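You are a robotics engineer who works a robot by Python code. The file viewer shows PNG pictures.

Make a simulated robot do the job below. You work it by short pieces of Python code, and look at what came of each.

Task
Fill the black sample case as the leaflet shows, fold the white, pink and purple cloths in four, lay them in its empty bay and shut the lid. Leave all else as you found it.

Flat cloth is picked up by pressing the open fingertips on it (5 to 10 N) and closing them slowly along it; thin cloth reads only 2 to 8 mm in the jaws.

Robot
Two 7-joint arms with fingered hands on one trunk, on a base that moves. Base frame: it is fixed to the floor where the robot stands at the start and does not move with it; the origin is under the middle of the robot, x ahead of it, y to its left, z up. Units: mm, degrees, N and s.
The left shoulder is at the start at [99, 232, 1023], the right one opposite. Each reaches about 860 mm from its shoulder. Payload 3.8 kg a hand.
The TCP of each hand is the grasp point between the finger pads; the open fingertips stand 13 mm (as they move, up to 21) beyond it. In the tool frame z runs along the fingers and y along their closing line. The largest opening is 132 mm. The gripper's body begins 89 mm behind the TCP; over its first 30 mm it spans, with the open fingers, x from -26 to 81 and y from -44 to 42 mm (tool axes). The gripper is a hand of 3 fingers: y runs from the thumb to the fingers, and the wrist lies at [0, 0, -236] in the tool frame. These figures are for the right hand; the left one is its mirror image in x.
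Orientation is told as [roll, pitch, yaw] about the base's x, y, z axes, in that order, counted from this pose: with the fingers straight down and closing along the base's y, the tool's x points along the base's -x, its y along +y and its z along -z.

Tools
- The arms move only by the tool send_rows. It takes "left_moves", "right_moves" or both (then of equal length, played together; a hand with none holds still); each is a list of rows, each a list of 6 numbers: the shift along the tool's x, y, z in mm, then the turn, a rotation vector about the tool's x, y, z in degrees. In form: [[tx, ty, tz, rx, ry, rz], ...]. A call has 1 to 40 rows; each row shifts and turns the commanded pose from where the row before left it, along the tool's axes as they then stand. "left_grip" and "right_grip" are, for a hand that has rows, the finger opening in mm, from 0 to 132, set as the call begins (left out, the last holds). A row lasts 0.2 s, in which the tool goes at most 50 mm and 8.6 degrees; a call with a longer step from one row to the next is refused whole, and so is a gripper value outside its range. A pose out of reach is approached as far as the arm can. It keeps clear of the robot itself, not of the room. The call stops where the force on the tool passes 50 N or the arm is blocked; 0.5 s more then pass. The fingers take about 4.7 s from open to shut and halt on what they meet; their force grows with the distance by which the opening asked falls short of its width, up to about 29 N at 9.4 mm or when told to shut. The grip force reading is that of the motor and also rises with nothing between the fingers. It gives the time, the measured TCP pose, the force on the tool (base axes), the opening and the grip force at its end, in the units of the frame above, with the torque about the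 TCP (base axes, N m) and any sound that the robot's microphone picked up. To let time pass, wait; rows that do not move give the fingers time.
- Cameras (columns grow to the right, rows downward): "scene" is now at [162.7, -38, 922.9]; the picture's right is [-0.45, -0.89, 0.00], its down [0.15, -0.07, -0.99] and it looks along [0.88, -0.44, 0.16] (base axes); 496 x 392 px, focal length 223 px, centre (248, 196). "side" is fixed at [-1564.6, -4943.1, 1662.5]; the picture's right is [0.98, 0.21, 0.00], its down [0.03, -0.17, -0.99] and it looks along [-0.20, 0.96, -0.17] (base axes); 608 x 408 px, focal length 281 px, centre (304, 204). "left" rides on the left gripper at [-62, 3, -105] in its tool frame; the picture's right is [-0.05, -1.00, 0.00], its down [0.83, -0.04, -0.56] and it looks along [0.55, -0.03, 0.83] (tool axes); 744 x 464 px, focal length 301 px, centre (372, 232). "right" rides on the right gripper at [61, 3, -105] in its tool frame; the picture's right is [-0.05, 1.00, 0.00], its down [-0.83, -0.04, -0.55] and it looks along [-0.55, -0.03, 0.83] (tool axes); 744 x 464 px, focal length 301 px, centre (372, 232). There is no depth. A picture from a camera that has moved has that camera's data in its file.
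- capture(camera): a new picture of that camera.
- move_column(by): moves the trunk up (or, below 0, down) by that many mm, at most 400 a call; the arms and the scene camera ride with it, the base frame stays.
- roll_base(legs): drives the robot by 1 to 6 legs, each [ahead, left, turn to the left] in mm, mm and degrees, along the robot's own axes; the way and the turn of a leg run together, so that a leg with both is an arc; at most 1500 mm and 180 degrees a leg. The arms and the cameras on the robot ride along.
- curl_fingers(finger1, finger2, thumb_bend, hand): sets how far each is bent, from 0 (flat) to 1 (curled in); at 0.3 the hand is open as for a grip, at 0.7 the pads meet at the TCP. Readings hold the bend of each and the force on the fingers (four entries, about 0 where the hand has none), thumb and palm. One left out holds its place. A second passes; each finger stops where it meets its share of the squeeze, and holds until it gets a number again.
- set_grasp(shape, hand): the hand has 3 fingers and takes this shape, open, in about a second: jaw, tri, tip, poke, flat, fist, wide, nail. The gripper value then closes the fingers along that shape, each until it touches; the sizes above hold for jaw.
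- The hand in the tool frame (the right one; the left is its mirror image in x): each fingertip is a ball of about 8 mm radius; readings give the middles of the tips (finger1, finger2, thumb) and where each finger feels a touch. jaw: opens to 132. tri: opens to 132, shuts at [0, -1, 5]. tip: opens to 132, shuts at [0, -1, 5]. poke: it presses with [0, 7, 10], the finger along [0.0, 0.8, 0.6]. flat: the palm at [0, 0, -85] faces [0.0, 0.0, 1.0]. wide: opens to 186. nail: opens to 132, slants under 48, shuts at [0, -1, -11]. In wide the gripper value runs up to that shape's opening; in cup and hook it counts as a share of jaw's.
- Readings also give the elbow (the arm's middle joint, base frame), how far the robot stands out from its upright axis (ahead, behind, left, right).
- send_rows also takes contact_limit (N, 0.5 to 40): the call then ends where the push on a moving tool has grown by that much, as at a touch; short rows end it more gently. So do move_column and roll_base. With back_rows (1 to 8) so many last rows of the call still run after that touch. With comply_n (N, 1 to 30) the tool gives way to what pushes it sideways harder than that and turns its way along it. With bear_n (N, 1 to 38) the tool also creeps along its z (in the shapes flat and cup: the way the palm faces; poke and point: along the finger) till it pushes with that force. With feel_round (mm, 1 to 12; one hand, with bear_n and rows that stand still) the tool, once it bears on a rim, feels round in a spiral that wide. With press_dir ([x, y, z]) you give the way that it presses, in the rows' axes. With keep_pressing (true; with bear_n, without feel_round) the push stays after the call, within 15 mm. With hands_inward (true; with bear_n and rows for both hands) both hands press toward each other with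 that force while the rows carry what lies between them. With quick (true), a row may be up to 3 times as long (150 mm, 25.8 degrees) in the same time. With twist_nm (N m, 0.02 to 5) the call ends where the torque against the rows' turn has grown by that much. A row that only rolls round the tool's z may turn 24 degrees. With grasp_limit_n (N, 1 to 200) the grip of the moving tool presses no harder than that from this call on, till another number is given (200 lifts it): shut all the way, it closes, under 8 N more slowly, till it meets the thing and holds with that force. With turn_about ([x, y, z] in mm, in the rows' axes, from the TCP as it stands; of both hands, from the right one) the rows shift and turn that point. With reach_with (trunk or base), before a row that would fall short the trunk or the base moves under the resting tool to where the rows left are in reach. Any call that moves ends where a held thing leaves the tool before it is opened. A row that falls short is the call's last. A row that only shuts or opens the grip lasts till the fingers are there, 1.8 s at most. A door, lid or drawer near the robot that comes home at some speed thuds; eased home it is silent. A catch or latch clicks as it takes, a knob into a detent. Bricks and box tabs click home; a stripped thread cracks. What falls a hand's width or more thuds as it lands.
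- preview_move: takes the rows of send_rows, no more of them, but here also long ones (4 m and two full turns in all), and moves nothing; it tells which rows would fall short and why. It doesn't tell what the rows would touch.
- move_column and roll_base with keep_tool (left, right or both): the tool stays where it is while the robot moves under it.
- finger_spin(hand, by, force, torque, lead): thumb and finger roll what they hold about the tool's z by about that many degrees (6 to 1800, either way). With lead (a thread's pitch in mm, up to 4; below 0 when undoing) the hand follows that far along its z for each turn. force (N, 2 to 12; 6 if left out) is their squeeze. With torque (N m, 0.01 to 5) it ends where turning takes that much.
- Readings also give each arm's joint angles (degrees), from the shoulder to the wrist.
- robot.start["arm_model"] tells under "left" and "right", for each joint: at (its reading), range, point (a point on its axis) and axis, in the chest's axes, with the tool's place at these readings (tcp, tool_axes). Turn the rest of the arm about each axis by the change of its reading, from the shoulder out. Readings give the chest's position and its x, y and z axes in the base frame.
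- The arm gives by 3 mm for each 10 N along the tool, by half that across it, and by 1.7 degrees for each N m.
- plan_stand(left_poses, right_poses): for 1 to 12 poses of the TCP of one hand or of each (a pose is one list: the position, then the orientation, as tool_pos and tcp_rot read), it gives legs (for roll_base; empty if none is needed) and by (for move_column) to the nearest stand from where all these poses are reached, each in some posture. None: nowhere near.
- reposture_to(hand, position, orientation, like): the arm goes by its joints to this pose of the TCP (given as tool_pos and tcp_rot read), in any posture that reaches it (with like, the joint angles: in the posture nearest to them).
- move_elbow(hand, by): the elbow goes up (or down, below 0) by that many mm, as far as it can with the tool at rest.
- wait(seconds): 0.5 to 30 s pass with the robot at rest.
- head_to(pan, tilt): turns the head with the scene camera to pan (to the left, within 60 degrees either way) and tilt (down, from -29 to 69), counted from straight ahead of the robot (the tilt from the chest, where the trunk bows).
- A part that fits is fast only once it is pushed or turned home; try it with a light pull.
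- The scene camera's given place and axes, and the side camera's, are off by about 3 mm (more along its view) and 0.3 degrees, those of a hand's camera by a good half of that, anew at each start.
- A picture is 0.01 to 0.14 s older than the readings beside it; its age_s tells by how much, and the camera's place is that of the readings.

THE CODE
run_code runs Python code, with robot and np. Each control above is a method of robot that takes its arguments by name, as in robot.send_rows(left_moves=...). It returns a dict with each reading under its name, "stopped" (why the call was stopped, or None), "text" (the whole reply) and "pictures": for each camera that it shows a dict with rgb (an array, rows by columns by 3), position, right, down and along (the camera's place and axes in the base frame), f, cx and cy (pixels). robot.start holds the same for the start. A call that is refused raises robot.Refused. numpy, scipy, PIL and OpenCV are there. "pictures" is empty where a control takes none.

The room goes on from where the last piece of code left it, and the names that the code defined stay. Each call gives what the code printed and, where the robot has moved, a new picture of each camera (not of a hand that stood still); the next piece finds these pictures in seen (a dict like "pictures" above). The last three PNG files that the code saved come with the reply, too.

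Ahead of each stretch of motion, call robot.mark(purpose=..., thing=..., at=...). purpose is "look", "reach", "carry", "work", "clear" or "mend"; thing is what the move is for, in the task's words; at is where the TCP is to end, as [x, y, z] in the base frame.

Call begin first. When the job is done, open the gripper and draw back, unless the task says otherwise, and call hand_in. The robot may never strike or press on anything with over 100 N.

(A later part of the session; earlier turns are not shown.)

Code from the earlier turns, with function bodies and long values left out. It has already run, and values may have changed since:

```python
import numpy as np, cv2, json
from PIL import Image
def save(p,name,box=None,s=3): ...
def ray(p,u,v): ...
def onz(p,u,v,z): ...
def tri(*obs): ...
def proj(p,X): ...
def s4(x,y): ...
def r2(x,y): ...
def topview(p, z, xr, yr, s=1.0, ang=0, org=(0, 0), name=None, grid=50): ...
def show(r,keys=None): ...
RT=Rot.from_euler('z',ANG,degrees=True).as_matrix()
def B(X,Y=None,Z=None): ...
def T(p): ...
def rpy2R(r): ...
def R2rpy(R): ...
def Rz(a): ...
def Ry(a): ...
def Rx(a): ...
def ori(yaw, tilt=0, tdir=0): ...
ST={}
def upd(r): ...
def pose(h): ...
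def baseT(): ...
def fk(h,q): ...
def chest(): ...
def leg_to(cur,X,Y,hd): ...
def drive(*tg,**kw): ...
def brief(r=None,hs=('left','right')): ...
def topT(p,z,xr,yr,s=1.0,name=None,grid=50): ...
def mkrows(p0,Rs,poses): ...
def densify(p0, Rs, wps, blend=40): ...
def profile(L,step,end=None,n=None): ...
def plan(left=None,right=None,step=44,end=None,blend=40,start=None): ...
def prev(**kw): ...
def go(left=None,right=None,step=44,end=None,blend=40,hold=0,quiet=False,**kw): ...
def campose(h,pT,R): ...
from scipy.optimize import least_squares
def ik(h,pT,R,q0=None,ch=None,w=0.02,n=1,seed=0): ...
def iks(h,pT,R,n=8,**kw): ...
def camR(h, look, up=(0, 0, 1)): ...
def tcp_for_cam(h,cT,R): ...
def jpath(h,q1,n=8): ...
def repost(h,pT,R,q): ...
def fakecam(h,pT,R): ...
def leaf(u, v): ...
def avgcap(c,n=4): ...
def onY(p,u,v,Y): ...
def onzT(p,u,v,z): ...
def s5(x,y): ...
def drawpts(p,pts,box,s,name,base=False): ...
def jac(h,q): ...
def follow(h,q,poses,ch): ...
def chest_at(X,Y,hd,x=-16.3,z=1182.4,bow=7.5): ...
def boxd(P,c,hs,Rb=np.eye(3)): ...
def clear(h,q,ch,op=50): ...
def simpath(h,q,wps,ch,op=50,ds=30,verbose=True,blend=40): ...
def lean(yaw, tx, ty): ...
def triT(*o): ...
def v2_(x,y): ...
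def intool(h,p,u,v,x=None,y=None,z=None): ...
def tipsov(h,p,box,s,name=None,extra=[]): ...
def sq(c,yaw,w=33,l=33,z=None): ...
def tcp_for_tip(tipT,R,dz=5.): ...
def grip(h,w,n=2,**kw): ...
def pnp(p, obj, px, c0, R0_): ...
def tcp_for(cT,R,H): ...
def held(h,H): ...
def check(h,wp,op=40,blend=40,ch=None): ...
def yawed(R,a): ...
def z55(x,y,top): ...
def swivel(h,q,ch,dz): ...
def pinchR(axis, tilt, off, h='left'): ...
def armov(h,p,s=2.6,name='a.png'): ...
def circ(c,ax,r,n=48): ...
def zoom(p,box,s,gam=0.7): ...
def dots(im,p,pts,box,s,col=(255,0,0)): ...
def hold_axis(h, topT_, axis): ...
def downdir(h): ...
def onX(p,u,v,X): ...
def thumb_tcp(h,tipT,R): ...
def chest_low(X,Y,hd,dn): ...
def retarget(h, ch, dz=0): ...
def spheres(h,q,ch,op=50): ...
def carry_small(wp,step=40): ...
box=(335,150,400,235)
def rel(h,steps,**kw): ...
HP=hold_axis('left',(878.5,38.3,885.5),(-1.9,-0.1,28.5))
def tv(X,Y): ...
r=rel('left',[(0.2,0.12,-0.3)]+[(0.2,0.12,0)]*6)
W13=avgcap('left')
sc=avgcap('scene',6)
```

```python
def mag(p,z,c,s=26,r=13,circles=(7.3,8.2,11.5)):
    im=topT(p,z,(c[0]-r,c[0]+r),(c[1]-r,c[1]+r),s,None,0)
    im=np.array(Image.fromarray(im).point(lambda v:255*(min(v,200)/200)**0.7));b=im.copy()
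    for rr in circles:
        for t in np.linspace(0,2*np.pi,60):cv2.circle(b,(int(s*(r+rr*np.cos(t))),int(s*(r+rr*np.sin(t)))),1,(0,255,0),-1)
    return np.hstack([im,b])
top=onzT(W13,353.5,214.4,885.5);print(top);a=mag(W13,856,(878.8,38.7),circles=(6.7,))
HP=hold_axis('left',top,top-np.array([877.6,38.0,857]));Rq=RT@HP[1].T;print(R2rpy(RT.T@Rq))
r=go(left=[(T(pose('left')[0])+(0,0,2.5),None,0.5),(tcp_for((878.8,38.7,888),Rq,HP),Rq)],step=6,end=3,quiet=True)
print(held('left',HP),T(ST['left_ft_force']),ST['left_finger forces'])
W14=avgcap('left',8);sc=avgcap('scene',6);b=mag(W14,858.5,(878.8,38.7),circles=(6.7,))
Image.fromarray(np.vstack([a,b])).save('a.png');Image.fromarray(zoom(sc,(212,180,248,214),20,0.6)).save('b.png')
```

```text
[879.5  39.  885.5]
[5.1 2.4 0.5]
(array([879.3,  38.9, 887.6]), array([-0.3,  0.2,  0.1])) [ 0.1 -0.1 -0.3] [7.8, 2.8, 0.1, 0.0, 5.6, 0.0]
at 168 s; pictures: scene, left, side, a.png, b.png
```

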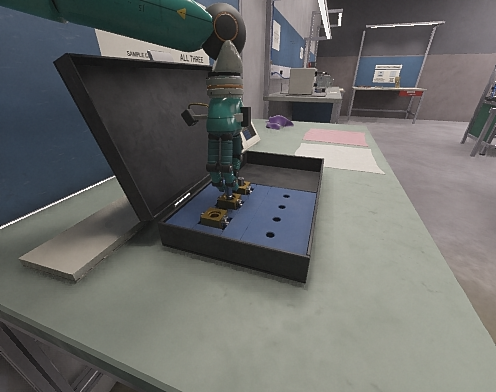

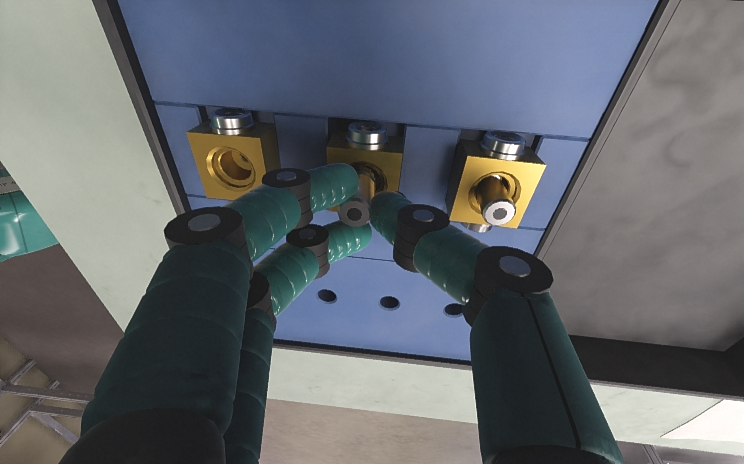

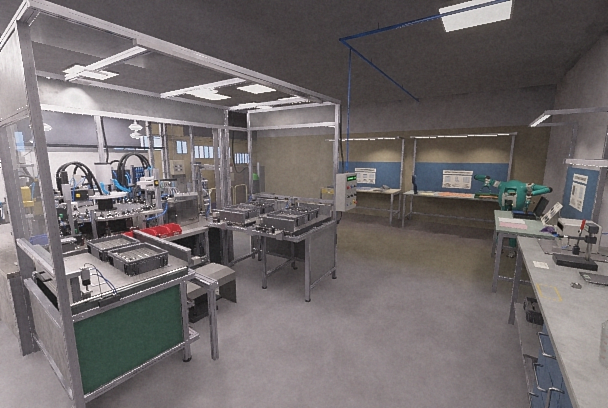

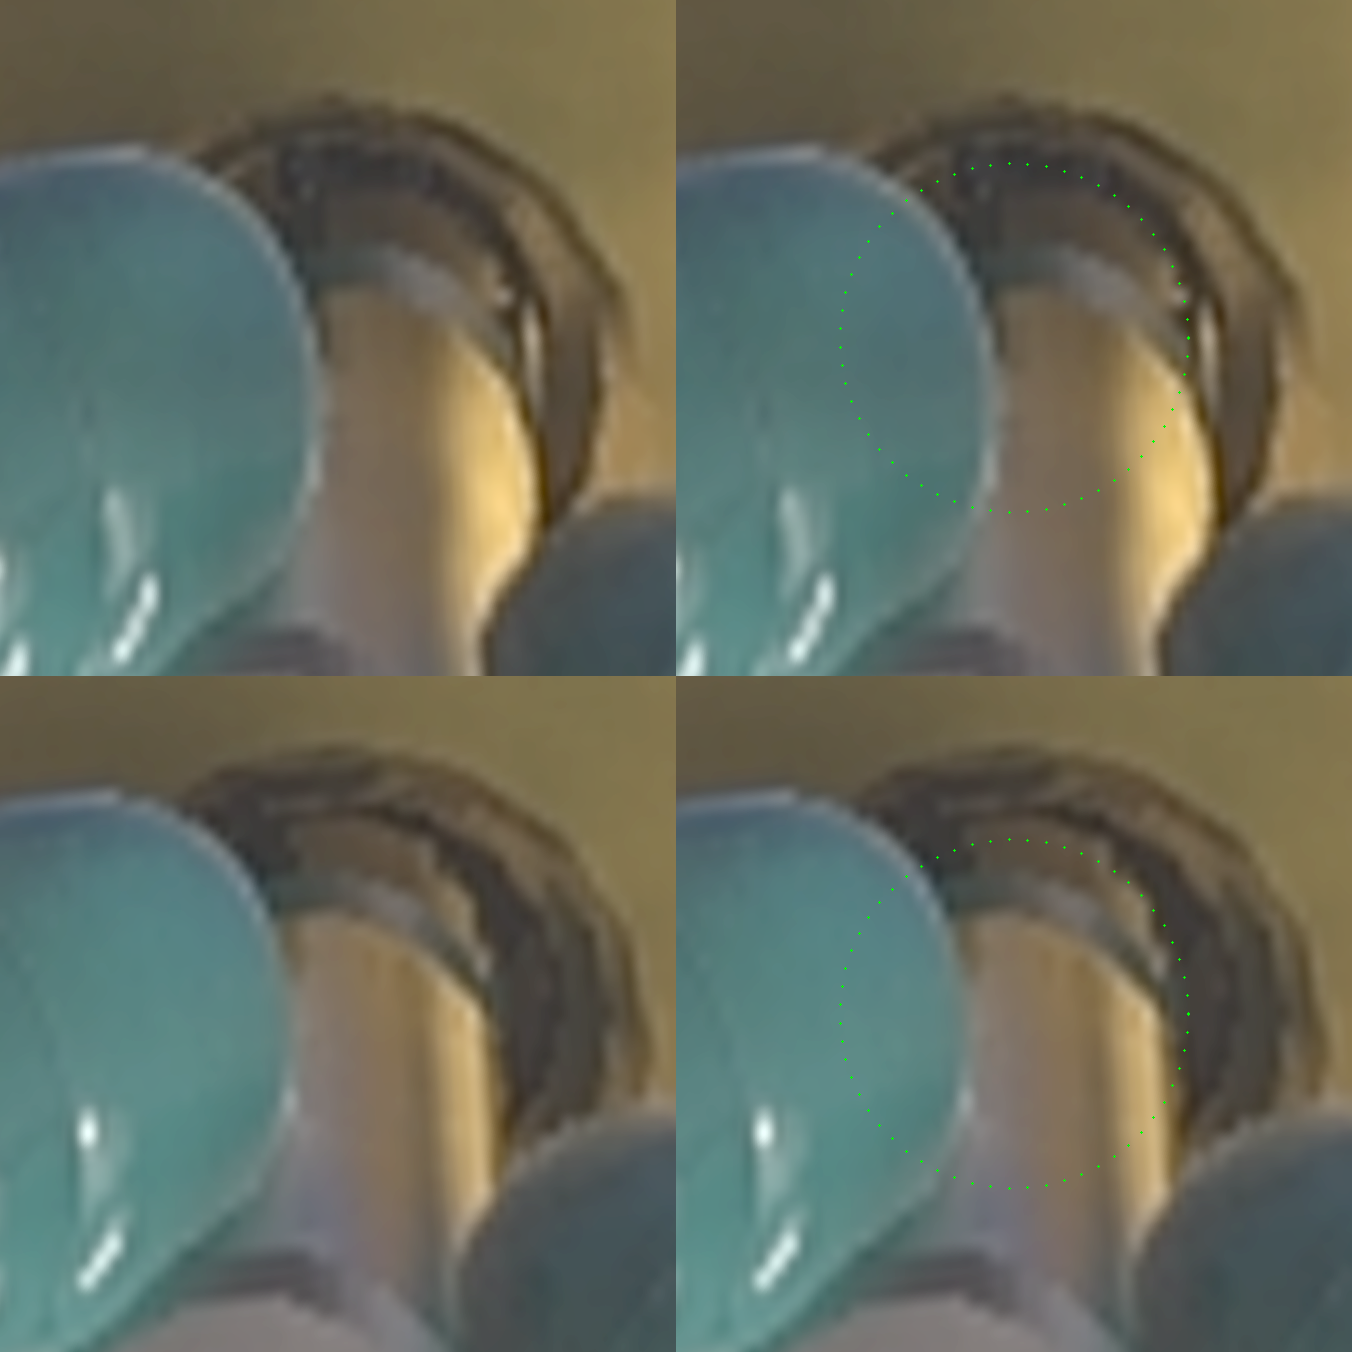

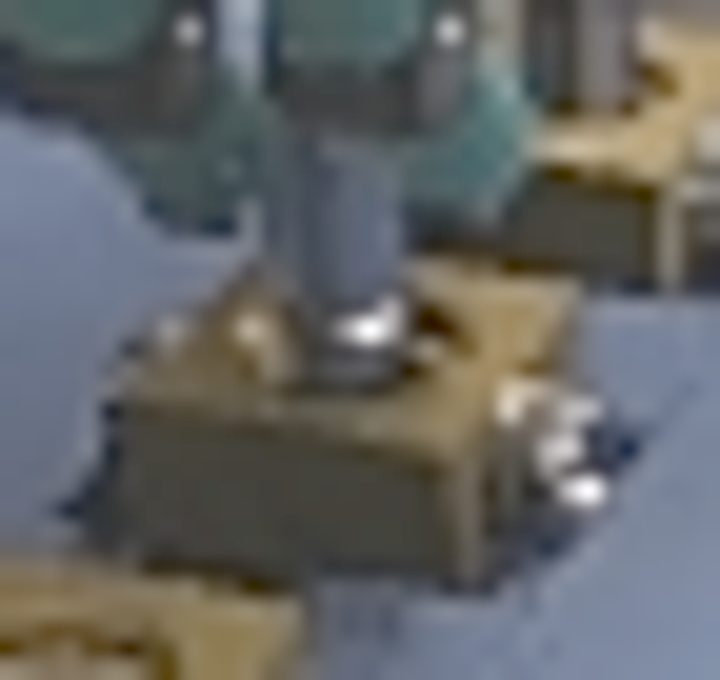

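```python
r=rel('left',[(-0.55,-0.35,-0.3)]*2+[(0,0,0)])
print(held('left',HP),T(ST['left_ft_force']))
W14=avgcap('left',8);sc=avgcap('scene',6);b=mag(W14,858,(878.8,38.7),circles=(6.7,))
Image.fromarray(b).save('a.png');Image.fromarray(zoom(sc,(212,180,248,214),20,0.6)).save('b.png')
```

```text
(array([877. ,  37.6, 886.7]), array([-0.3,  0.3, -0. ])) [-0.1  0.1 -0.2]
at 168 s; pictures: scene, side, a.png, b.png
```

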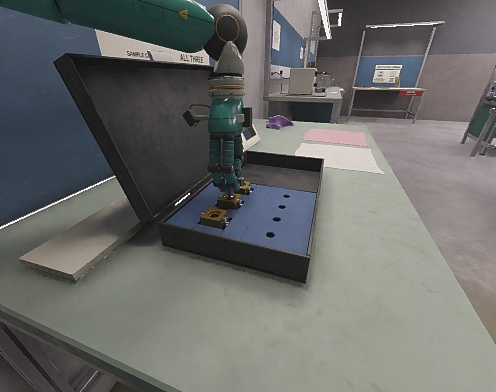

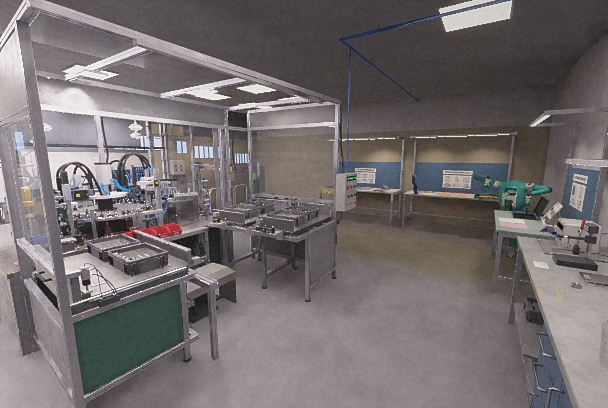

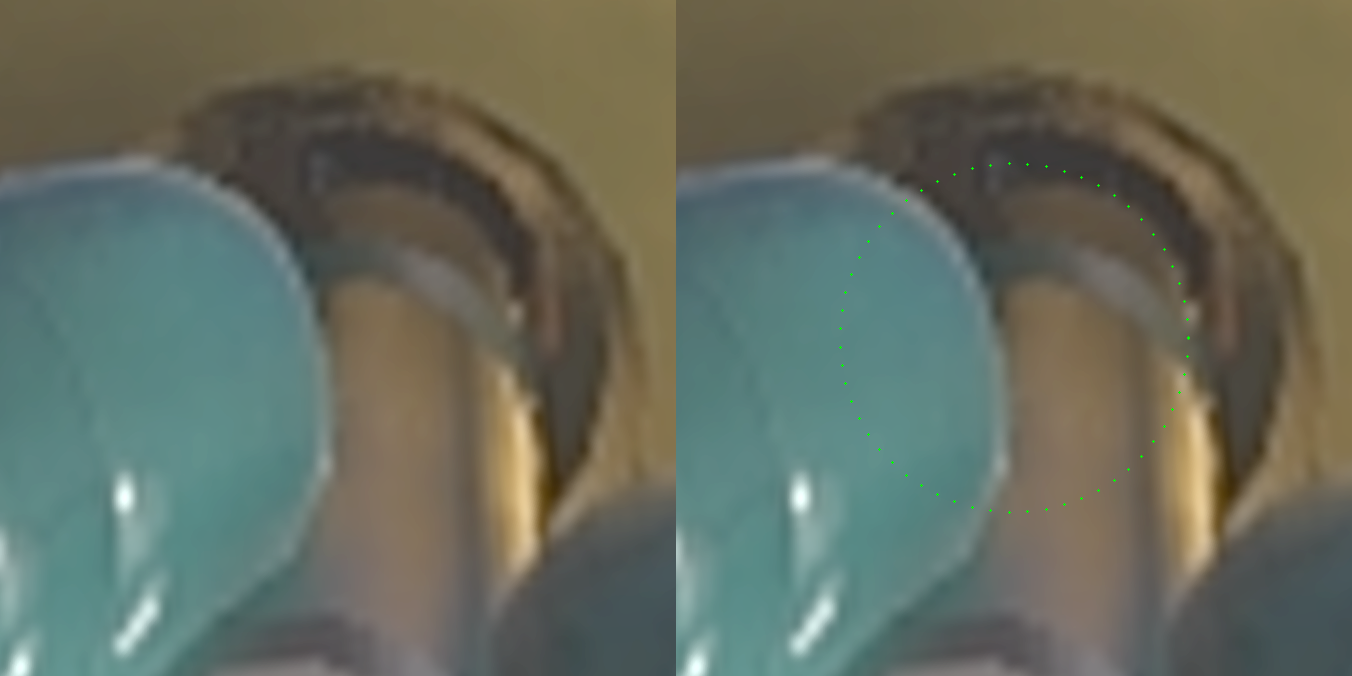

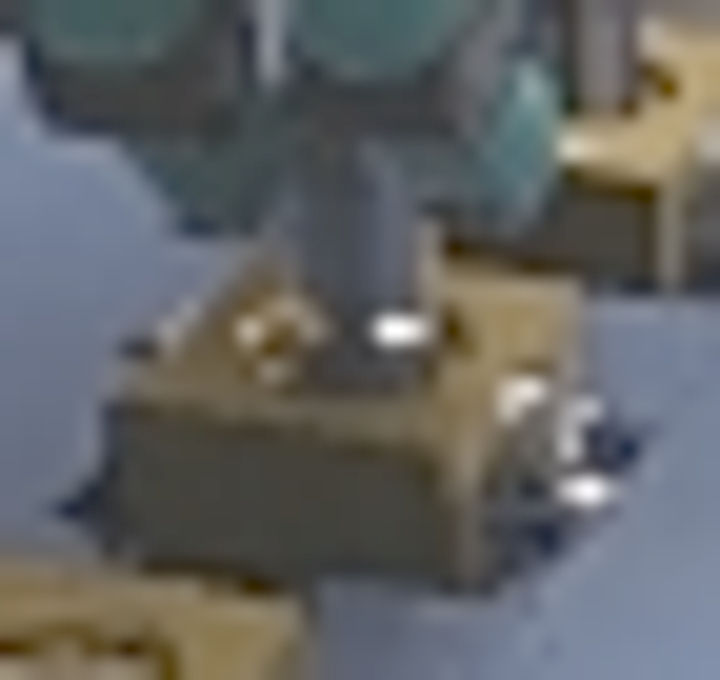

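```python
r=rel('left',[(0.35,0.2,0)]*2+[(0,0,0)])
print(held('left',HP),T(ST['left_ft_force']))
W14=avgcap('left',8);sc=avgcap('scene',6);b=mag(W14,858,(878.8,38.7),circles=(6.7,))
Image.fromarray(np.hstack([b[:,676:],zoom(sc,(212,180,248,206),26,0.6)[:,150:800]])).save('a.png')
```

```text
(array([878.3,  38.2, 887.6]), array([-0.3,  0.3, -0. ])) [ 0.  -0.1 -0.5]
at 169 s; pictures: scene, side, a.png
```

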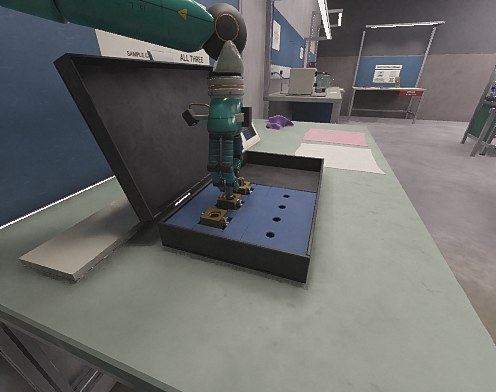

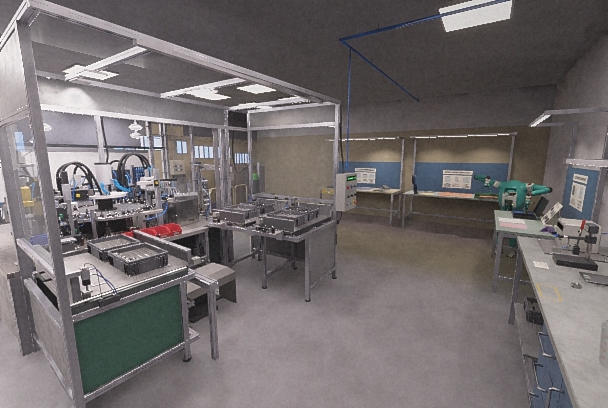

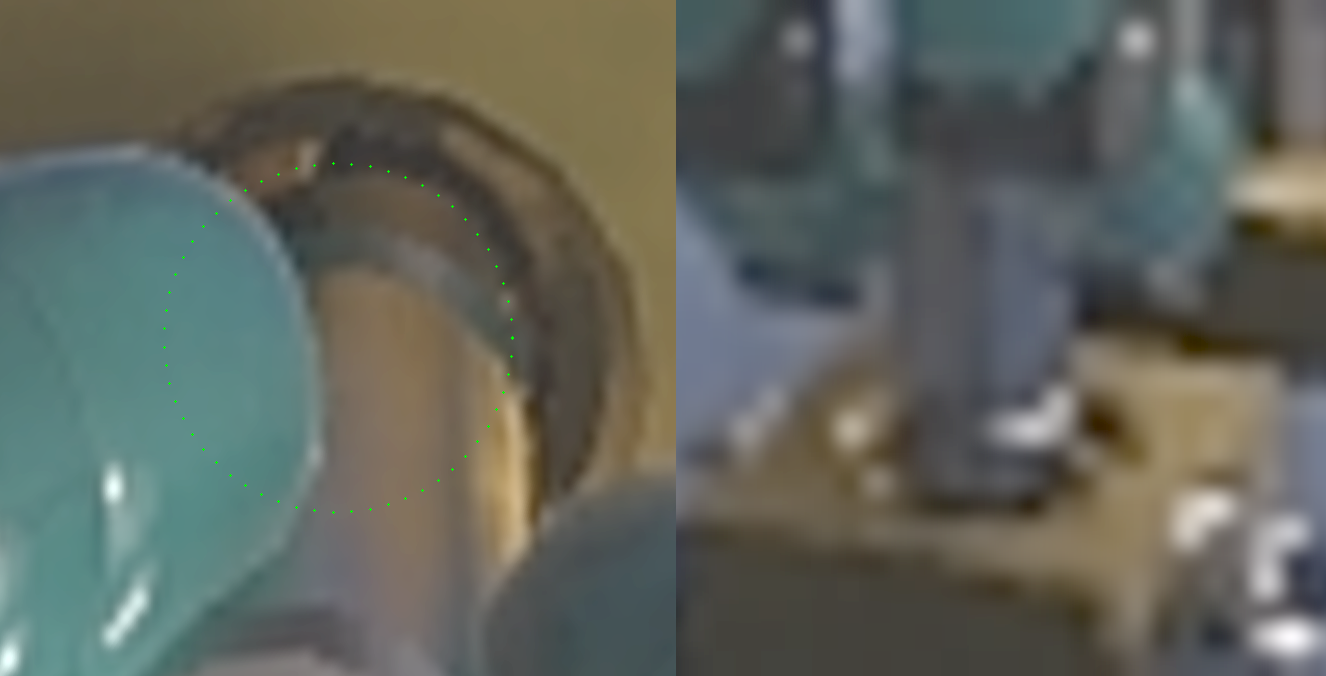

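```python
r=rel('left',[(0,0,-1.0)]*3+[(0,0,-2.0)]*6,contact_limit=4)
print(r['stopped'] is not None,held('left',HP),T(ST['left_ft_force']),ST['left_finger forces'])
W14=avgcap('left',8);sc=avgcap('scene',6);b=mag(W14,856.5,(878.8,38.7),circles=(6.7,))
Image.fromarray(np.hstack([b[:,676:],zoom(sc,(212,180,248,206),26,0.6)[:,150:800]])).save('a.png')
```

```text
True (array([878. ,  37.6, 875.2]), array([-0.3,  0.3, -0. ])) [0.1 0.6 0.7] [8.6, 2.8, 0.0, 0.0, 7.9, 0.0]
at 172 s; pictures: scene, left, side, a.png
```

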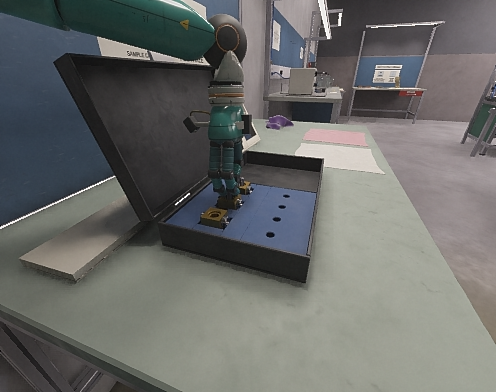

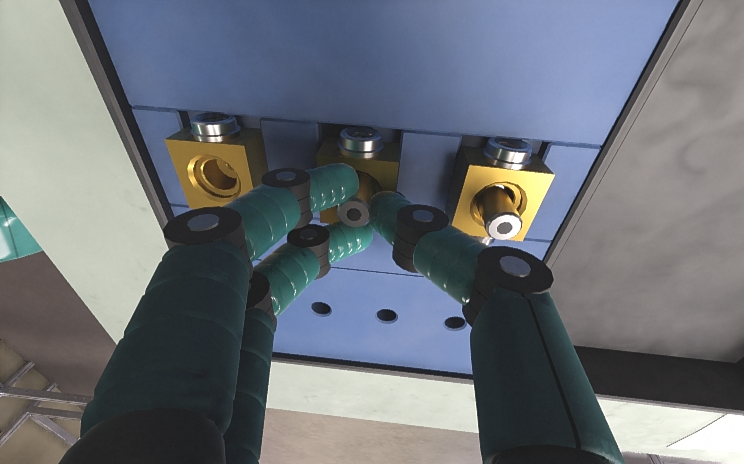

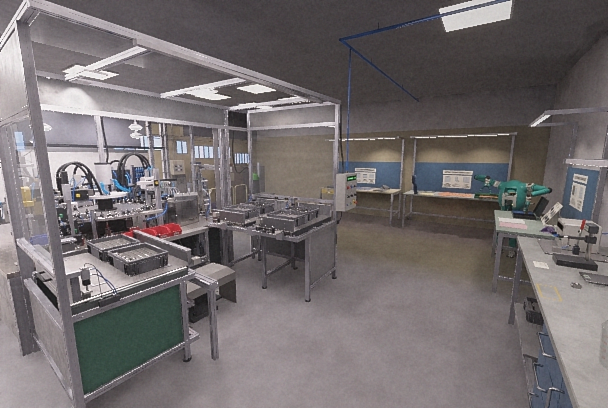

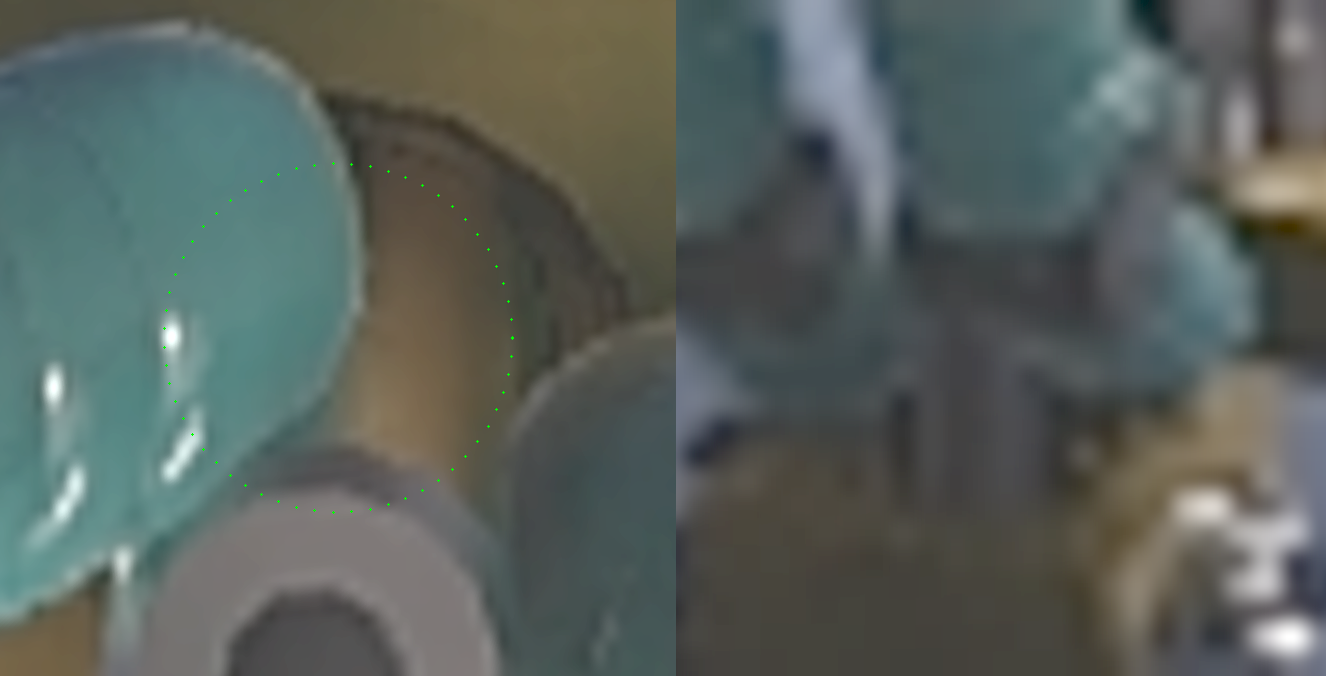

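```python
tp=T(pose('left')[0]);Rpn=lean(0,8,5);Rt=lean(0,3,-3)
g3=tcp_for_tip((1121.9,-111.3,831.3),Rpn)
wp=[(tp+(0,1,34),None,12),((878,120,905),lean(0,3,0),50),((902,228,893),Rt,60),((1105,228,890),Rt,60),((1130,110,882),lean(0,5,0),50),(g3+(4,1,32),Rpn)]
ok=check('left',wp+[(g3,Rpn)],26)
if ok>8:
    robot.mark(purpose="clear",thing="second pin",at=list(B(tp+(0,0,34))))
    r=upd(robot.send_rows(left_moves=[[0,0,-0.5,0,0,0]],left_grip=26))
    robot.mark(purpose="reach",thing="third pin",at=list(B(g3)))
    r=go(left=wp)
    V7=avgcap('left');_=topT(V7,836.6,(1040,1150),(-160,30),7,'a.png',10)
```

```text
check: least (17, 'post', 'upper') at [1129.   93.  881.] end (20, 'lid', 'fore') margin 2 err 0.3 q [ 64.  70. -75.  34. -65.  69.  -7.]
t 177.3 stopped None [("left joints allow a turn about the tool's z of", [160.0, -180.0]), ('stops so far', 1)]
left T [1127.4 -108.6  868. ] rpyT [-4.5  7.9 -0.8] F [0.1 0.3 0.2] open 27.3 gf 0.2 ff [0.0, 0.0, 0.0, 0.1, 0.0, 0.1] q [66.2, 73.4, -75.7, 37.7, -65.8, 71.8, -5.2] elb [1119.2  198.3 1167.1]
at 177 s; pictures: scene, left, side, a.png
```

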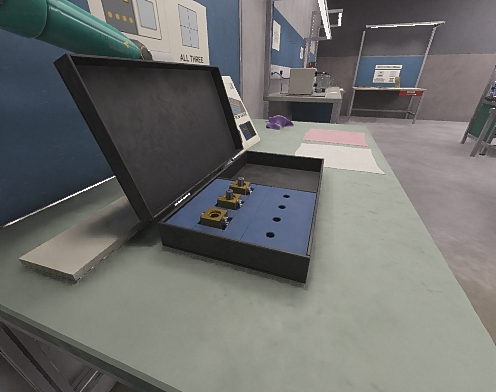

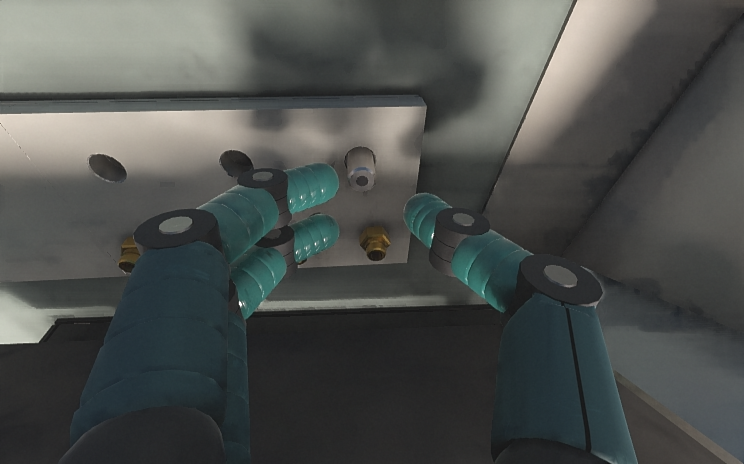

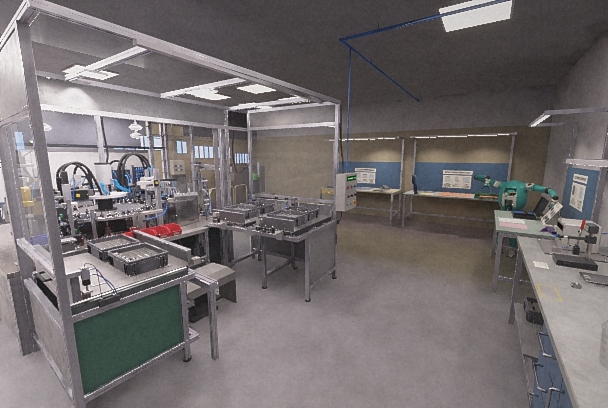

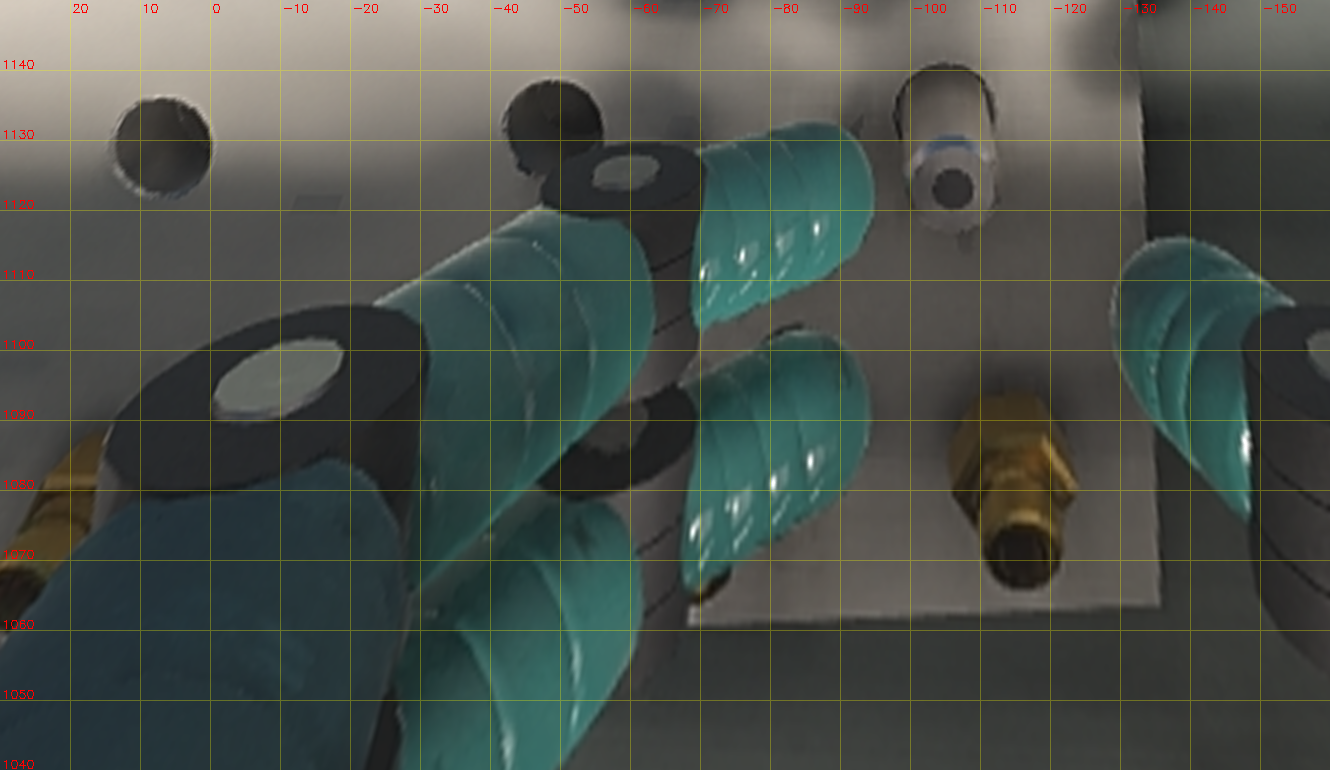

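```python
g3=tcp_for_tip((1122.0,-111.2,831.3),Rpn)
r=go(left=[(g3+(0,0,18),Rpn,10),(g3,Rpn)],step=14,end=6,quiet=True)
r=grip('left',0,n=3,grasp_limit_n=8);print(ST['left_fingertips'])
G6=avgcap('left');_=tipsov('left',G6,(300,140,440,260),5,'a.png',[(1123,-106,836.6)])
ff=ST['left_finger forces']
if ff[4]>3 and ff[0]+ff[1]>4:
    tp=T(pose('left')[0]);Rq=lean(0,8,1.5)
    wp=[(tp+(0,0.8,42),None,12),((1130,110,886),lean(0,5,0),50),((1105,228,892),Rt,60),((900,228,900),Rt,60),((880,140,912),Rq,40),((881,96,905),None)]
    ok=check('left',wp,10)
    if ok>8:
        robot.mark(purpose="carry",thing="third pin",at=list(B(881,96,876)))
        r=carry_small(wp)
        W15=avgcap('left');Image.fromarray(zoom(W15,(330,150,395,235),10)).save('b.png');_=topT(W15,860.5,(850,910),(20,130),10,'c.png',10)
```

```text
t 180.4 stopped None [('left_mean force', [0.0, 0.55, 0.24]), ('left_touch', [[-7.1, 7.7, 6.8], [6.1, 6.2, 4.6], [-1.2, -2.9, 2.2]]), ('right_mean force', [-0.08, -0.23, -0.21]), ("left joints allow a turn about the tool's z of", [160.0, -180.0]), ('stops so far', 1)]
left T [1122.4 -111.2  835.8] rpyT [-5.   7.7 -0.4] F [-0.   0.9  0.2] open 5.3 gf 7.6 ff [5.3, 3.9, 0.0, 0.0, 5.2, 0.1] q [63.9, 70.0, -75.4, 34.7, -65.5, 68.8, -6.0] elb [1109.7  194.4 1147.9]
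[[-12.3, 12.0, 5.0], [12.5, 5.7, 4.7], [-0.6, -9.8, 2.9]]
check: least (17, 'post', 'upper') at [1128.   84.  885.] end (34, 'lid', 'cam') margin 2 err 0.3 q [ 65.  87. -67. 118. -89.  68.  67.]
t 185.2 stopped None [('left_touch', [[-7.0, 8.2, 4.7], [5.9, 6.2, 4.5], [-2.1, -2.4, 2.1]]), ("left joints allow a turn about the tool's z of", [240.0, -100.0]), ('stops so far', 1)]
left T [881.4  96.3 905.3] rpyT [-1.6  8.1 -0.4] F [-0.4  0.3  0. ] open 4.7 gf 8.6 ff [5.5, 3.5, 0.0, 0.0, 5.4, 0.0] q [63.4, 86.9, -65.8, 117.9, -89.7, 68.0, 66.5] elb [1170.2  240.3 1212. ]
[[-12.3, 12.0, 5.0], [12.5, 5.7, 4.7], [-0.1, -9.0, 2.7]]
at 185 s; pictures: scene, left, side, a.png, b.png, c.png
```

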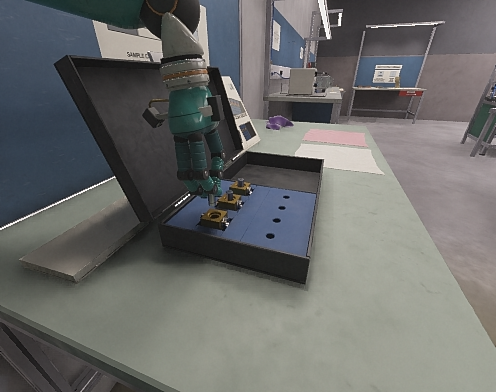

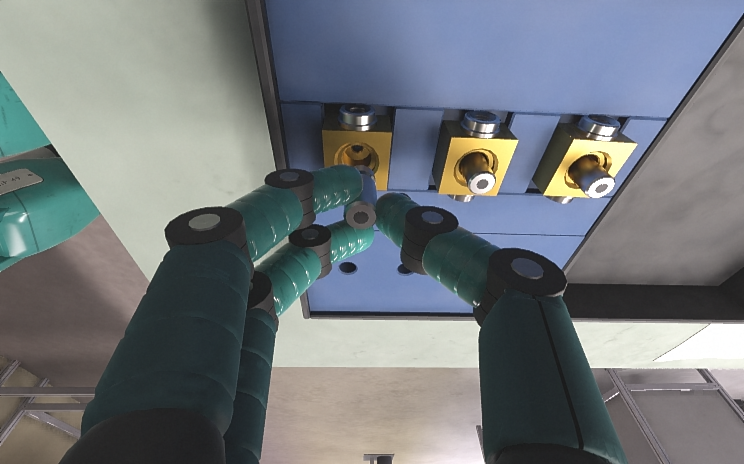

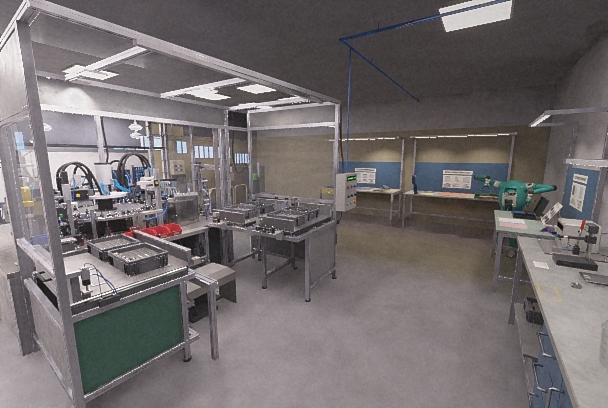

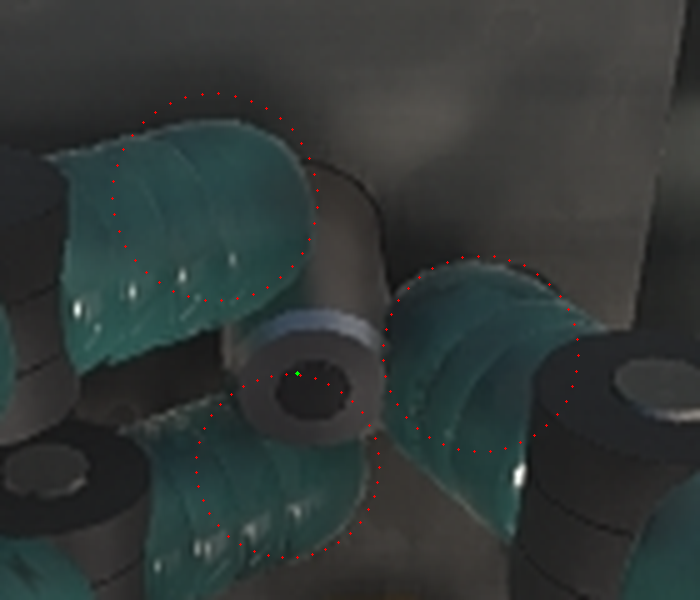

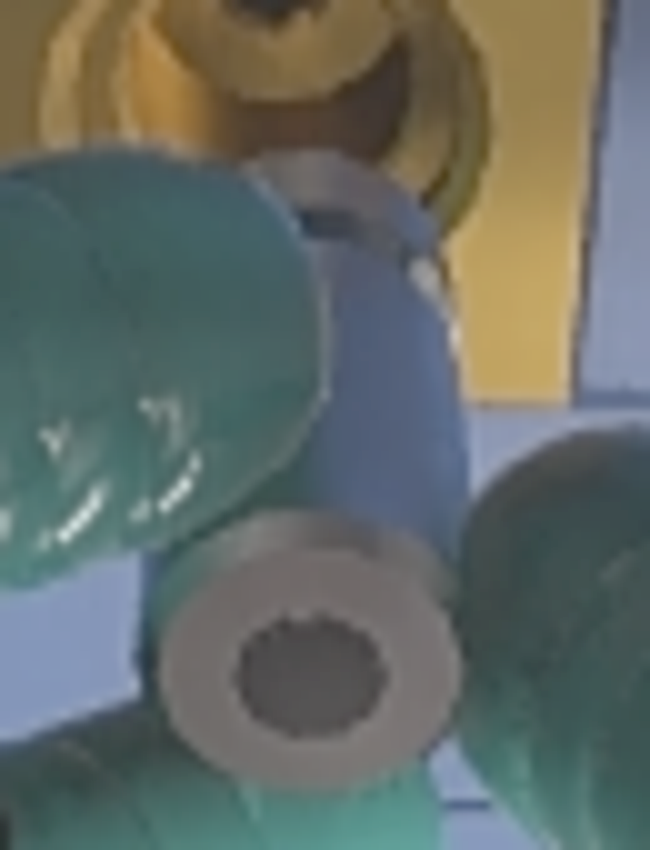

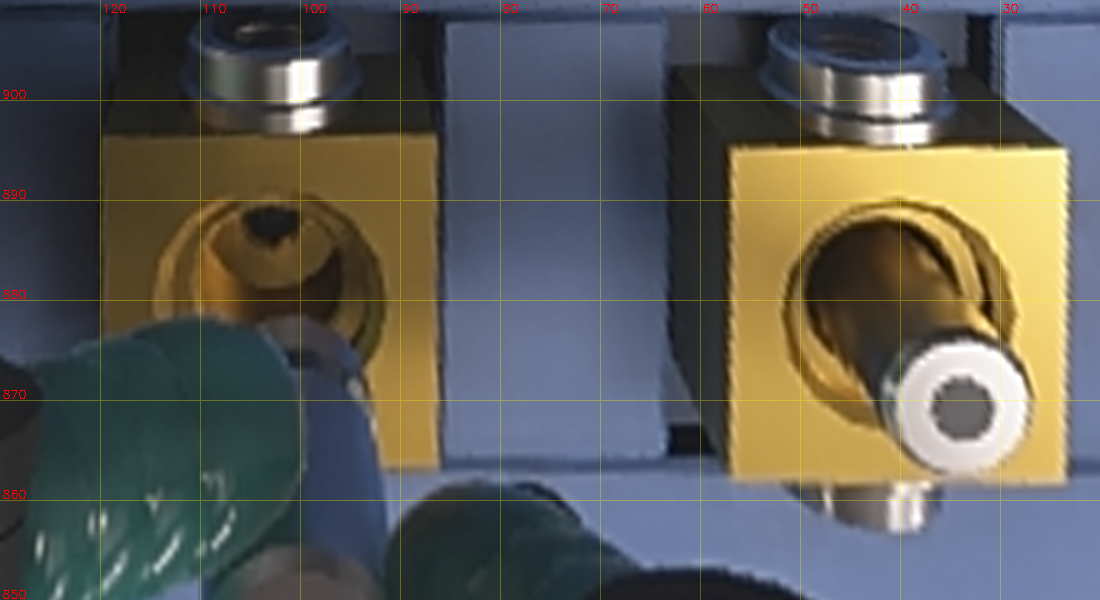

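```python
def fitc(p,pxs,z,r,c0):
    P=np.array([onzT(p,u,v,z)[:2] for u,v in pxs]);o=least_squares(lambda c:np.linalg.norm(P-c,axis=1)-r,c0);return np.r_[o.x,z],np.abs(o.fun).max()
tp=T(pose('left')[0]);zt=tp[2]+1.6;top=onzT(W15,361.1,217.3,zt)
bot,e=fitc(W15,[(330+x/10,150+y/10) for x,y in[(300,149),(360,160),(405,190),(436,245)]],zt-29,6.6,(879,102));print(top,bot,e)
HP=hold_axis('left',top,top-bot);Rq=RT@HP[1].T;print(R2rpy(RT.T@Rq))
C3=(879.9,102.7)
robot.mark(purpose="work",thing="third pin",at=list(B(tcp_for((*C3,876),Rq,HP))))
r=go(left=[(tcp_for((*C3,896),Rq,HP),Rq,3),(tcp_for((*C3,888),Rq,HP),None)],step=6,end=2,quiet=True)
print(held('left',HP),T(ST['left_ft_force']))
def look3():
    global W16
    W16=avgcap('left',8);sc=avgcap('scene',6);b=mag(W16,held('left',HP)[0][2]-29,C3,circles=(6.7,))
    Image.fromarray(np.hstack([b[:,676:],zoom(sc,(199,198,231,224),26,0.6)])).save('a.png')
look3()
```

```text
[881.2 100.5 906.9] [881.7 101.3 877.9] 0.04300325111055603
[-3.2  9.1 -0.6]
(array([880.3, 102.6, 887.7]), array([-0. ,  0.1, -0.1])) [-0.3 -0.1  0.1]
at 187 s; pictures: scene, left, side, a.png
```

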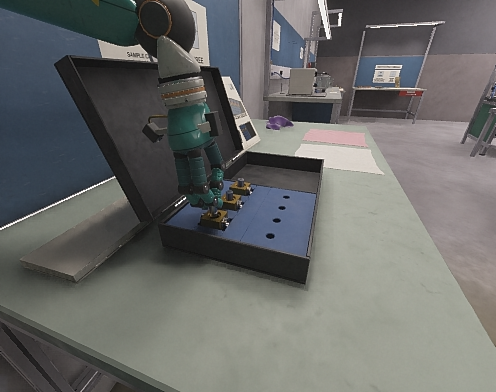

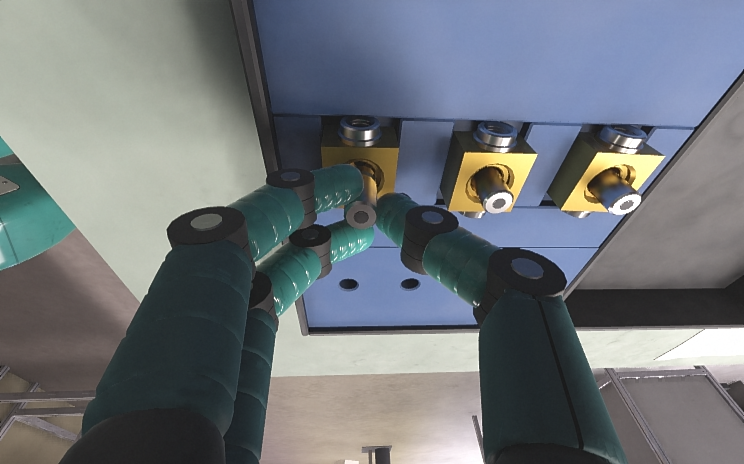

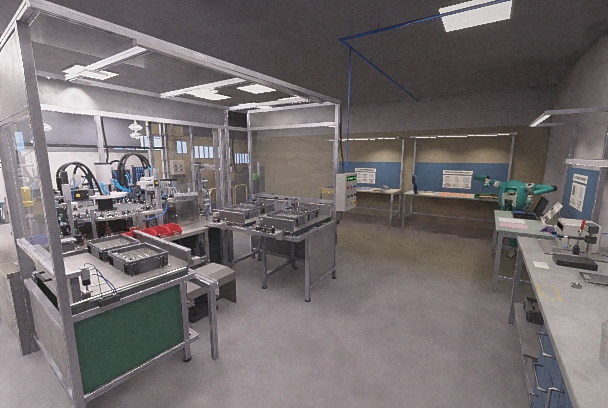

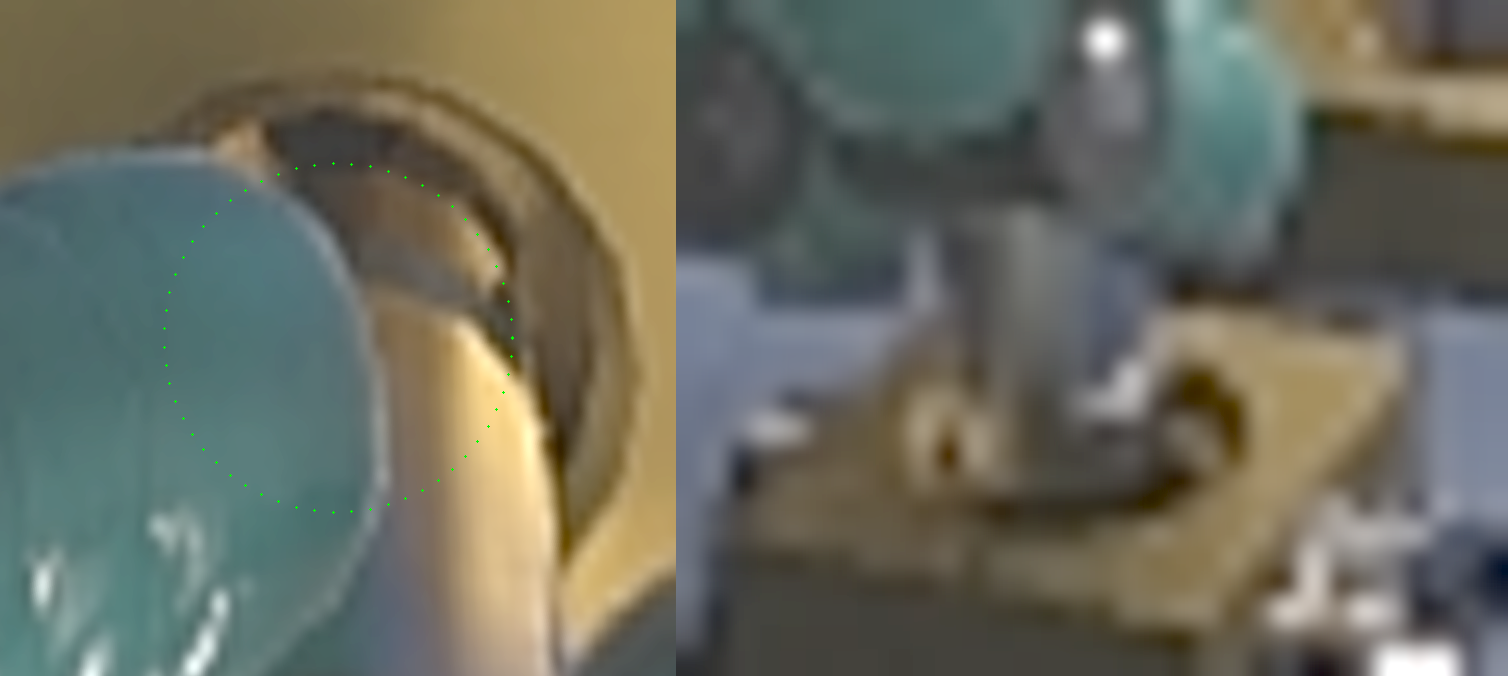

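```python
r=rel('left',[(0,0,-1.0)]*3+[(0,0,-2.0)]*6,contact_limit=4)
print(r['stopped'] is not None,held('left',HP),T(ST['left_ft_force']),ST['left_finger forces'])
look3()
```

```text
True (array([879.5, 103. , 875.7]), array([-0. ,  0.1, -0.1])) [ 0.3 -0.4  1.3] [8.7, 3.4, 0.0, 0.1, 6.1, 0.1]
at 189 s; pictures: scene, left, side, a.png
```

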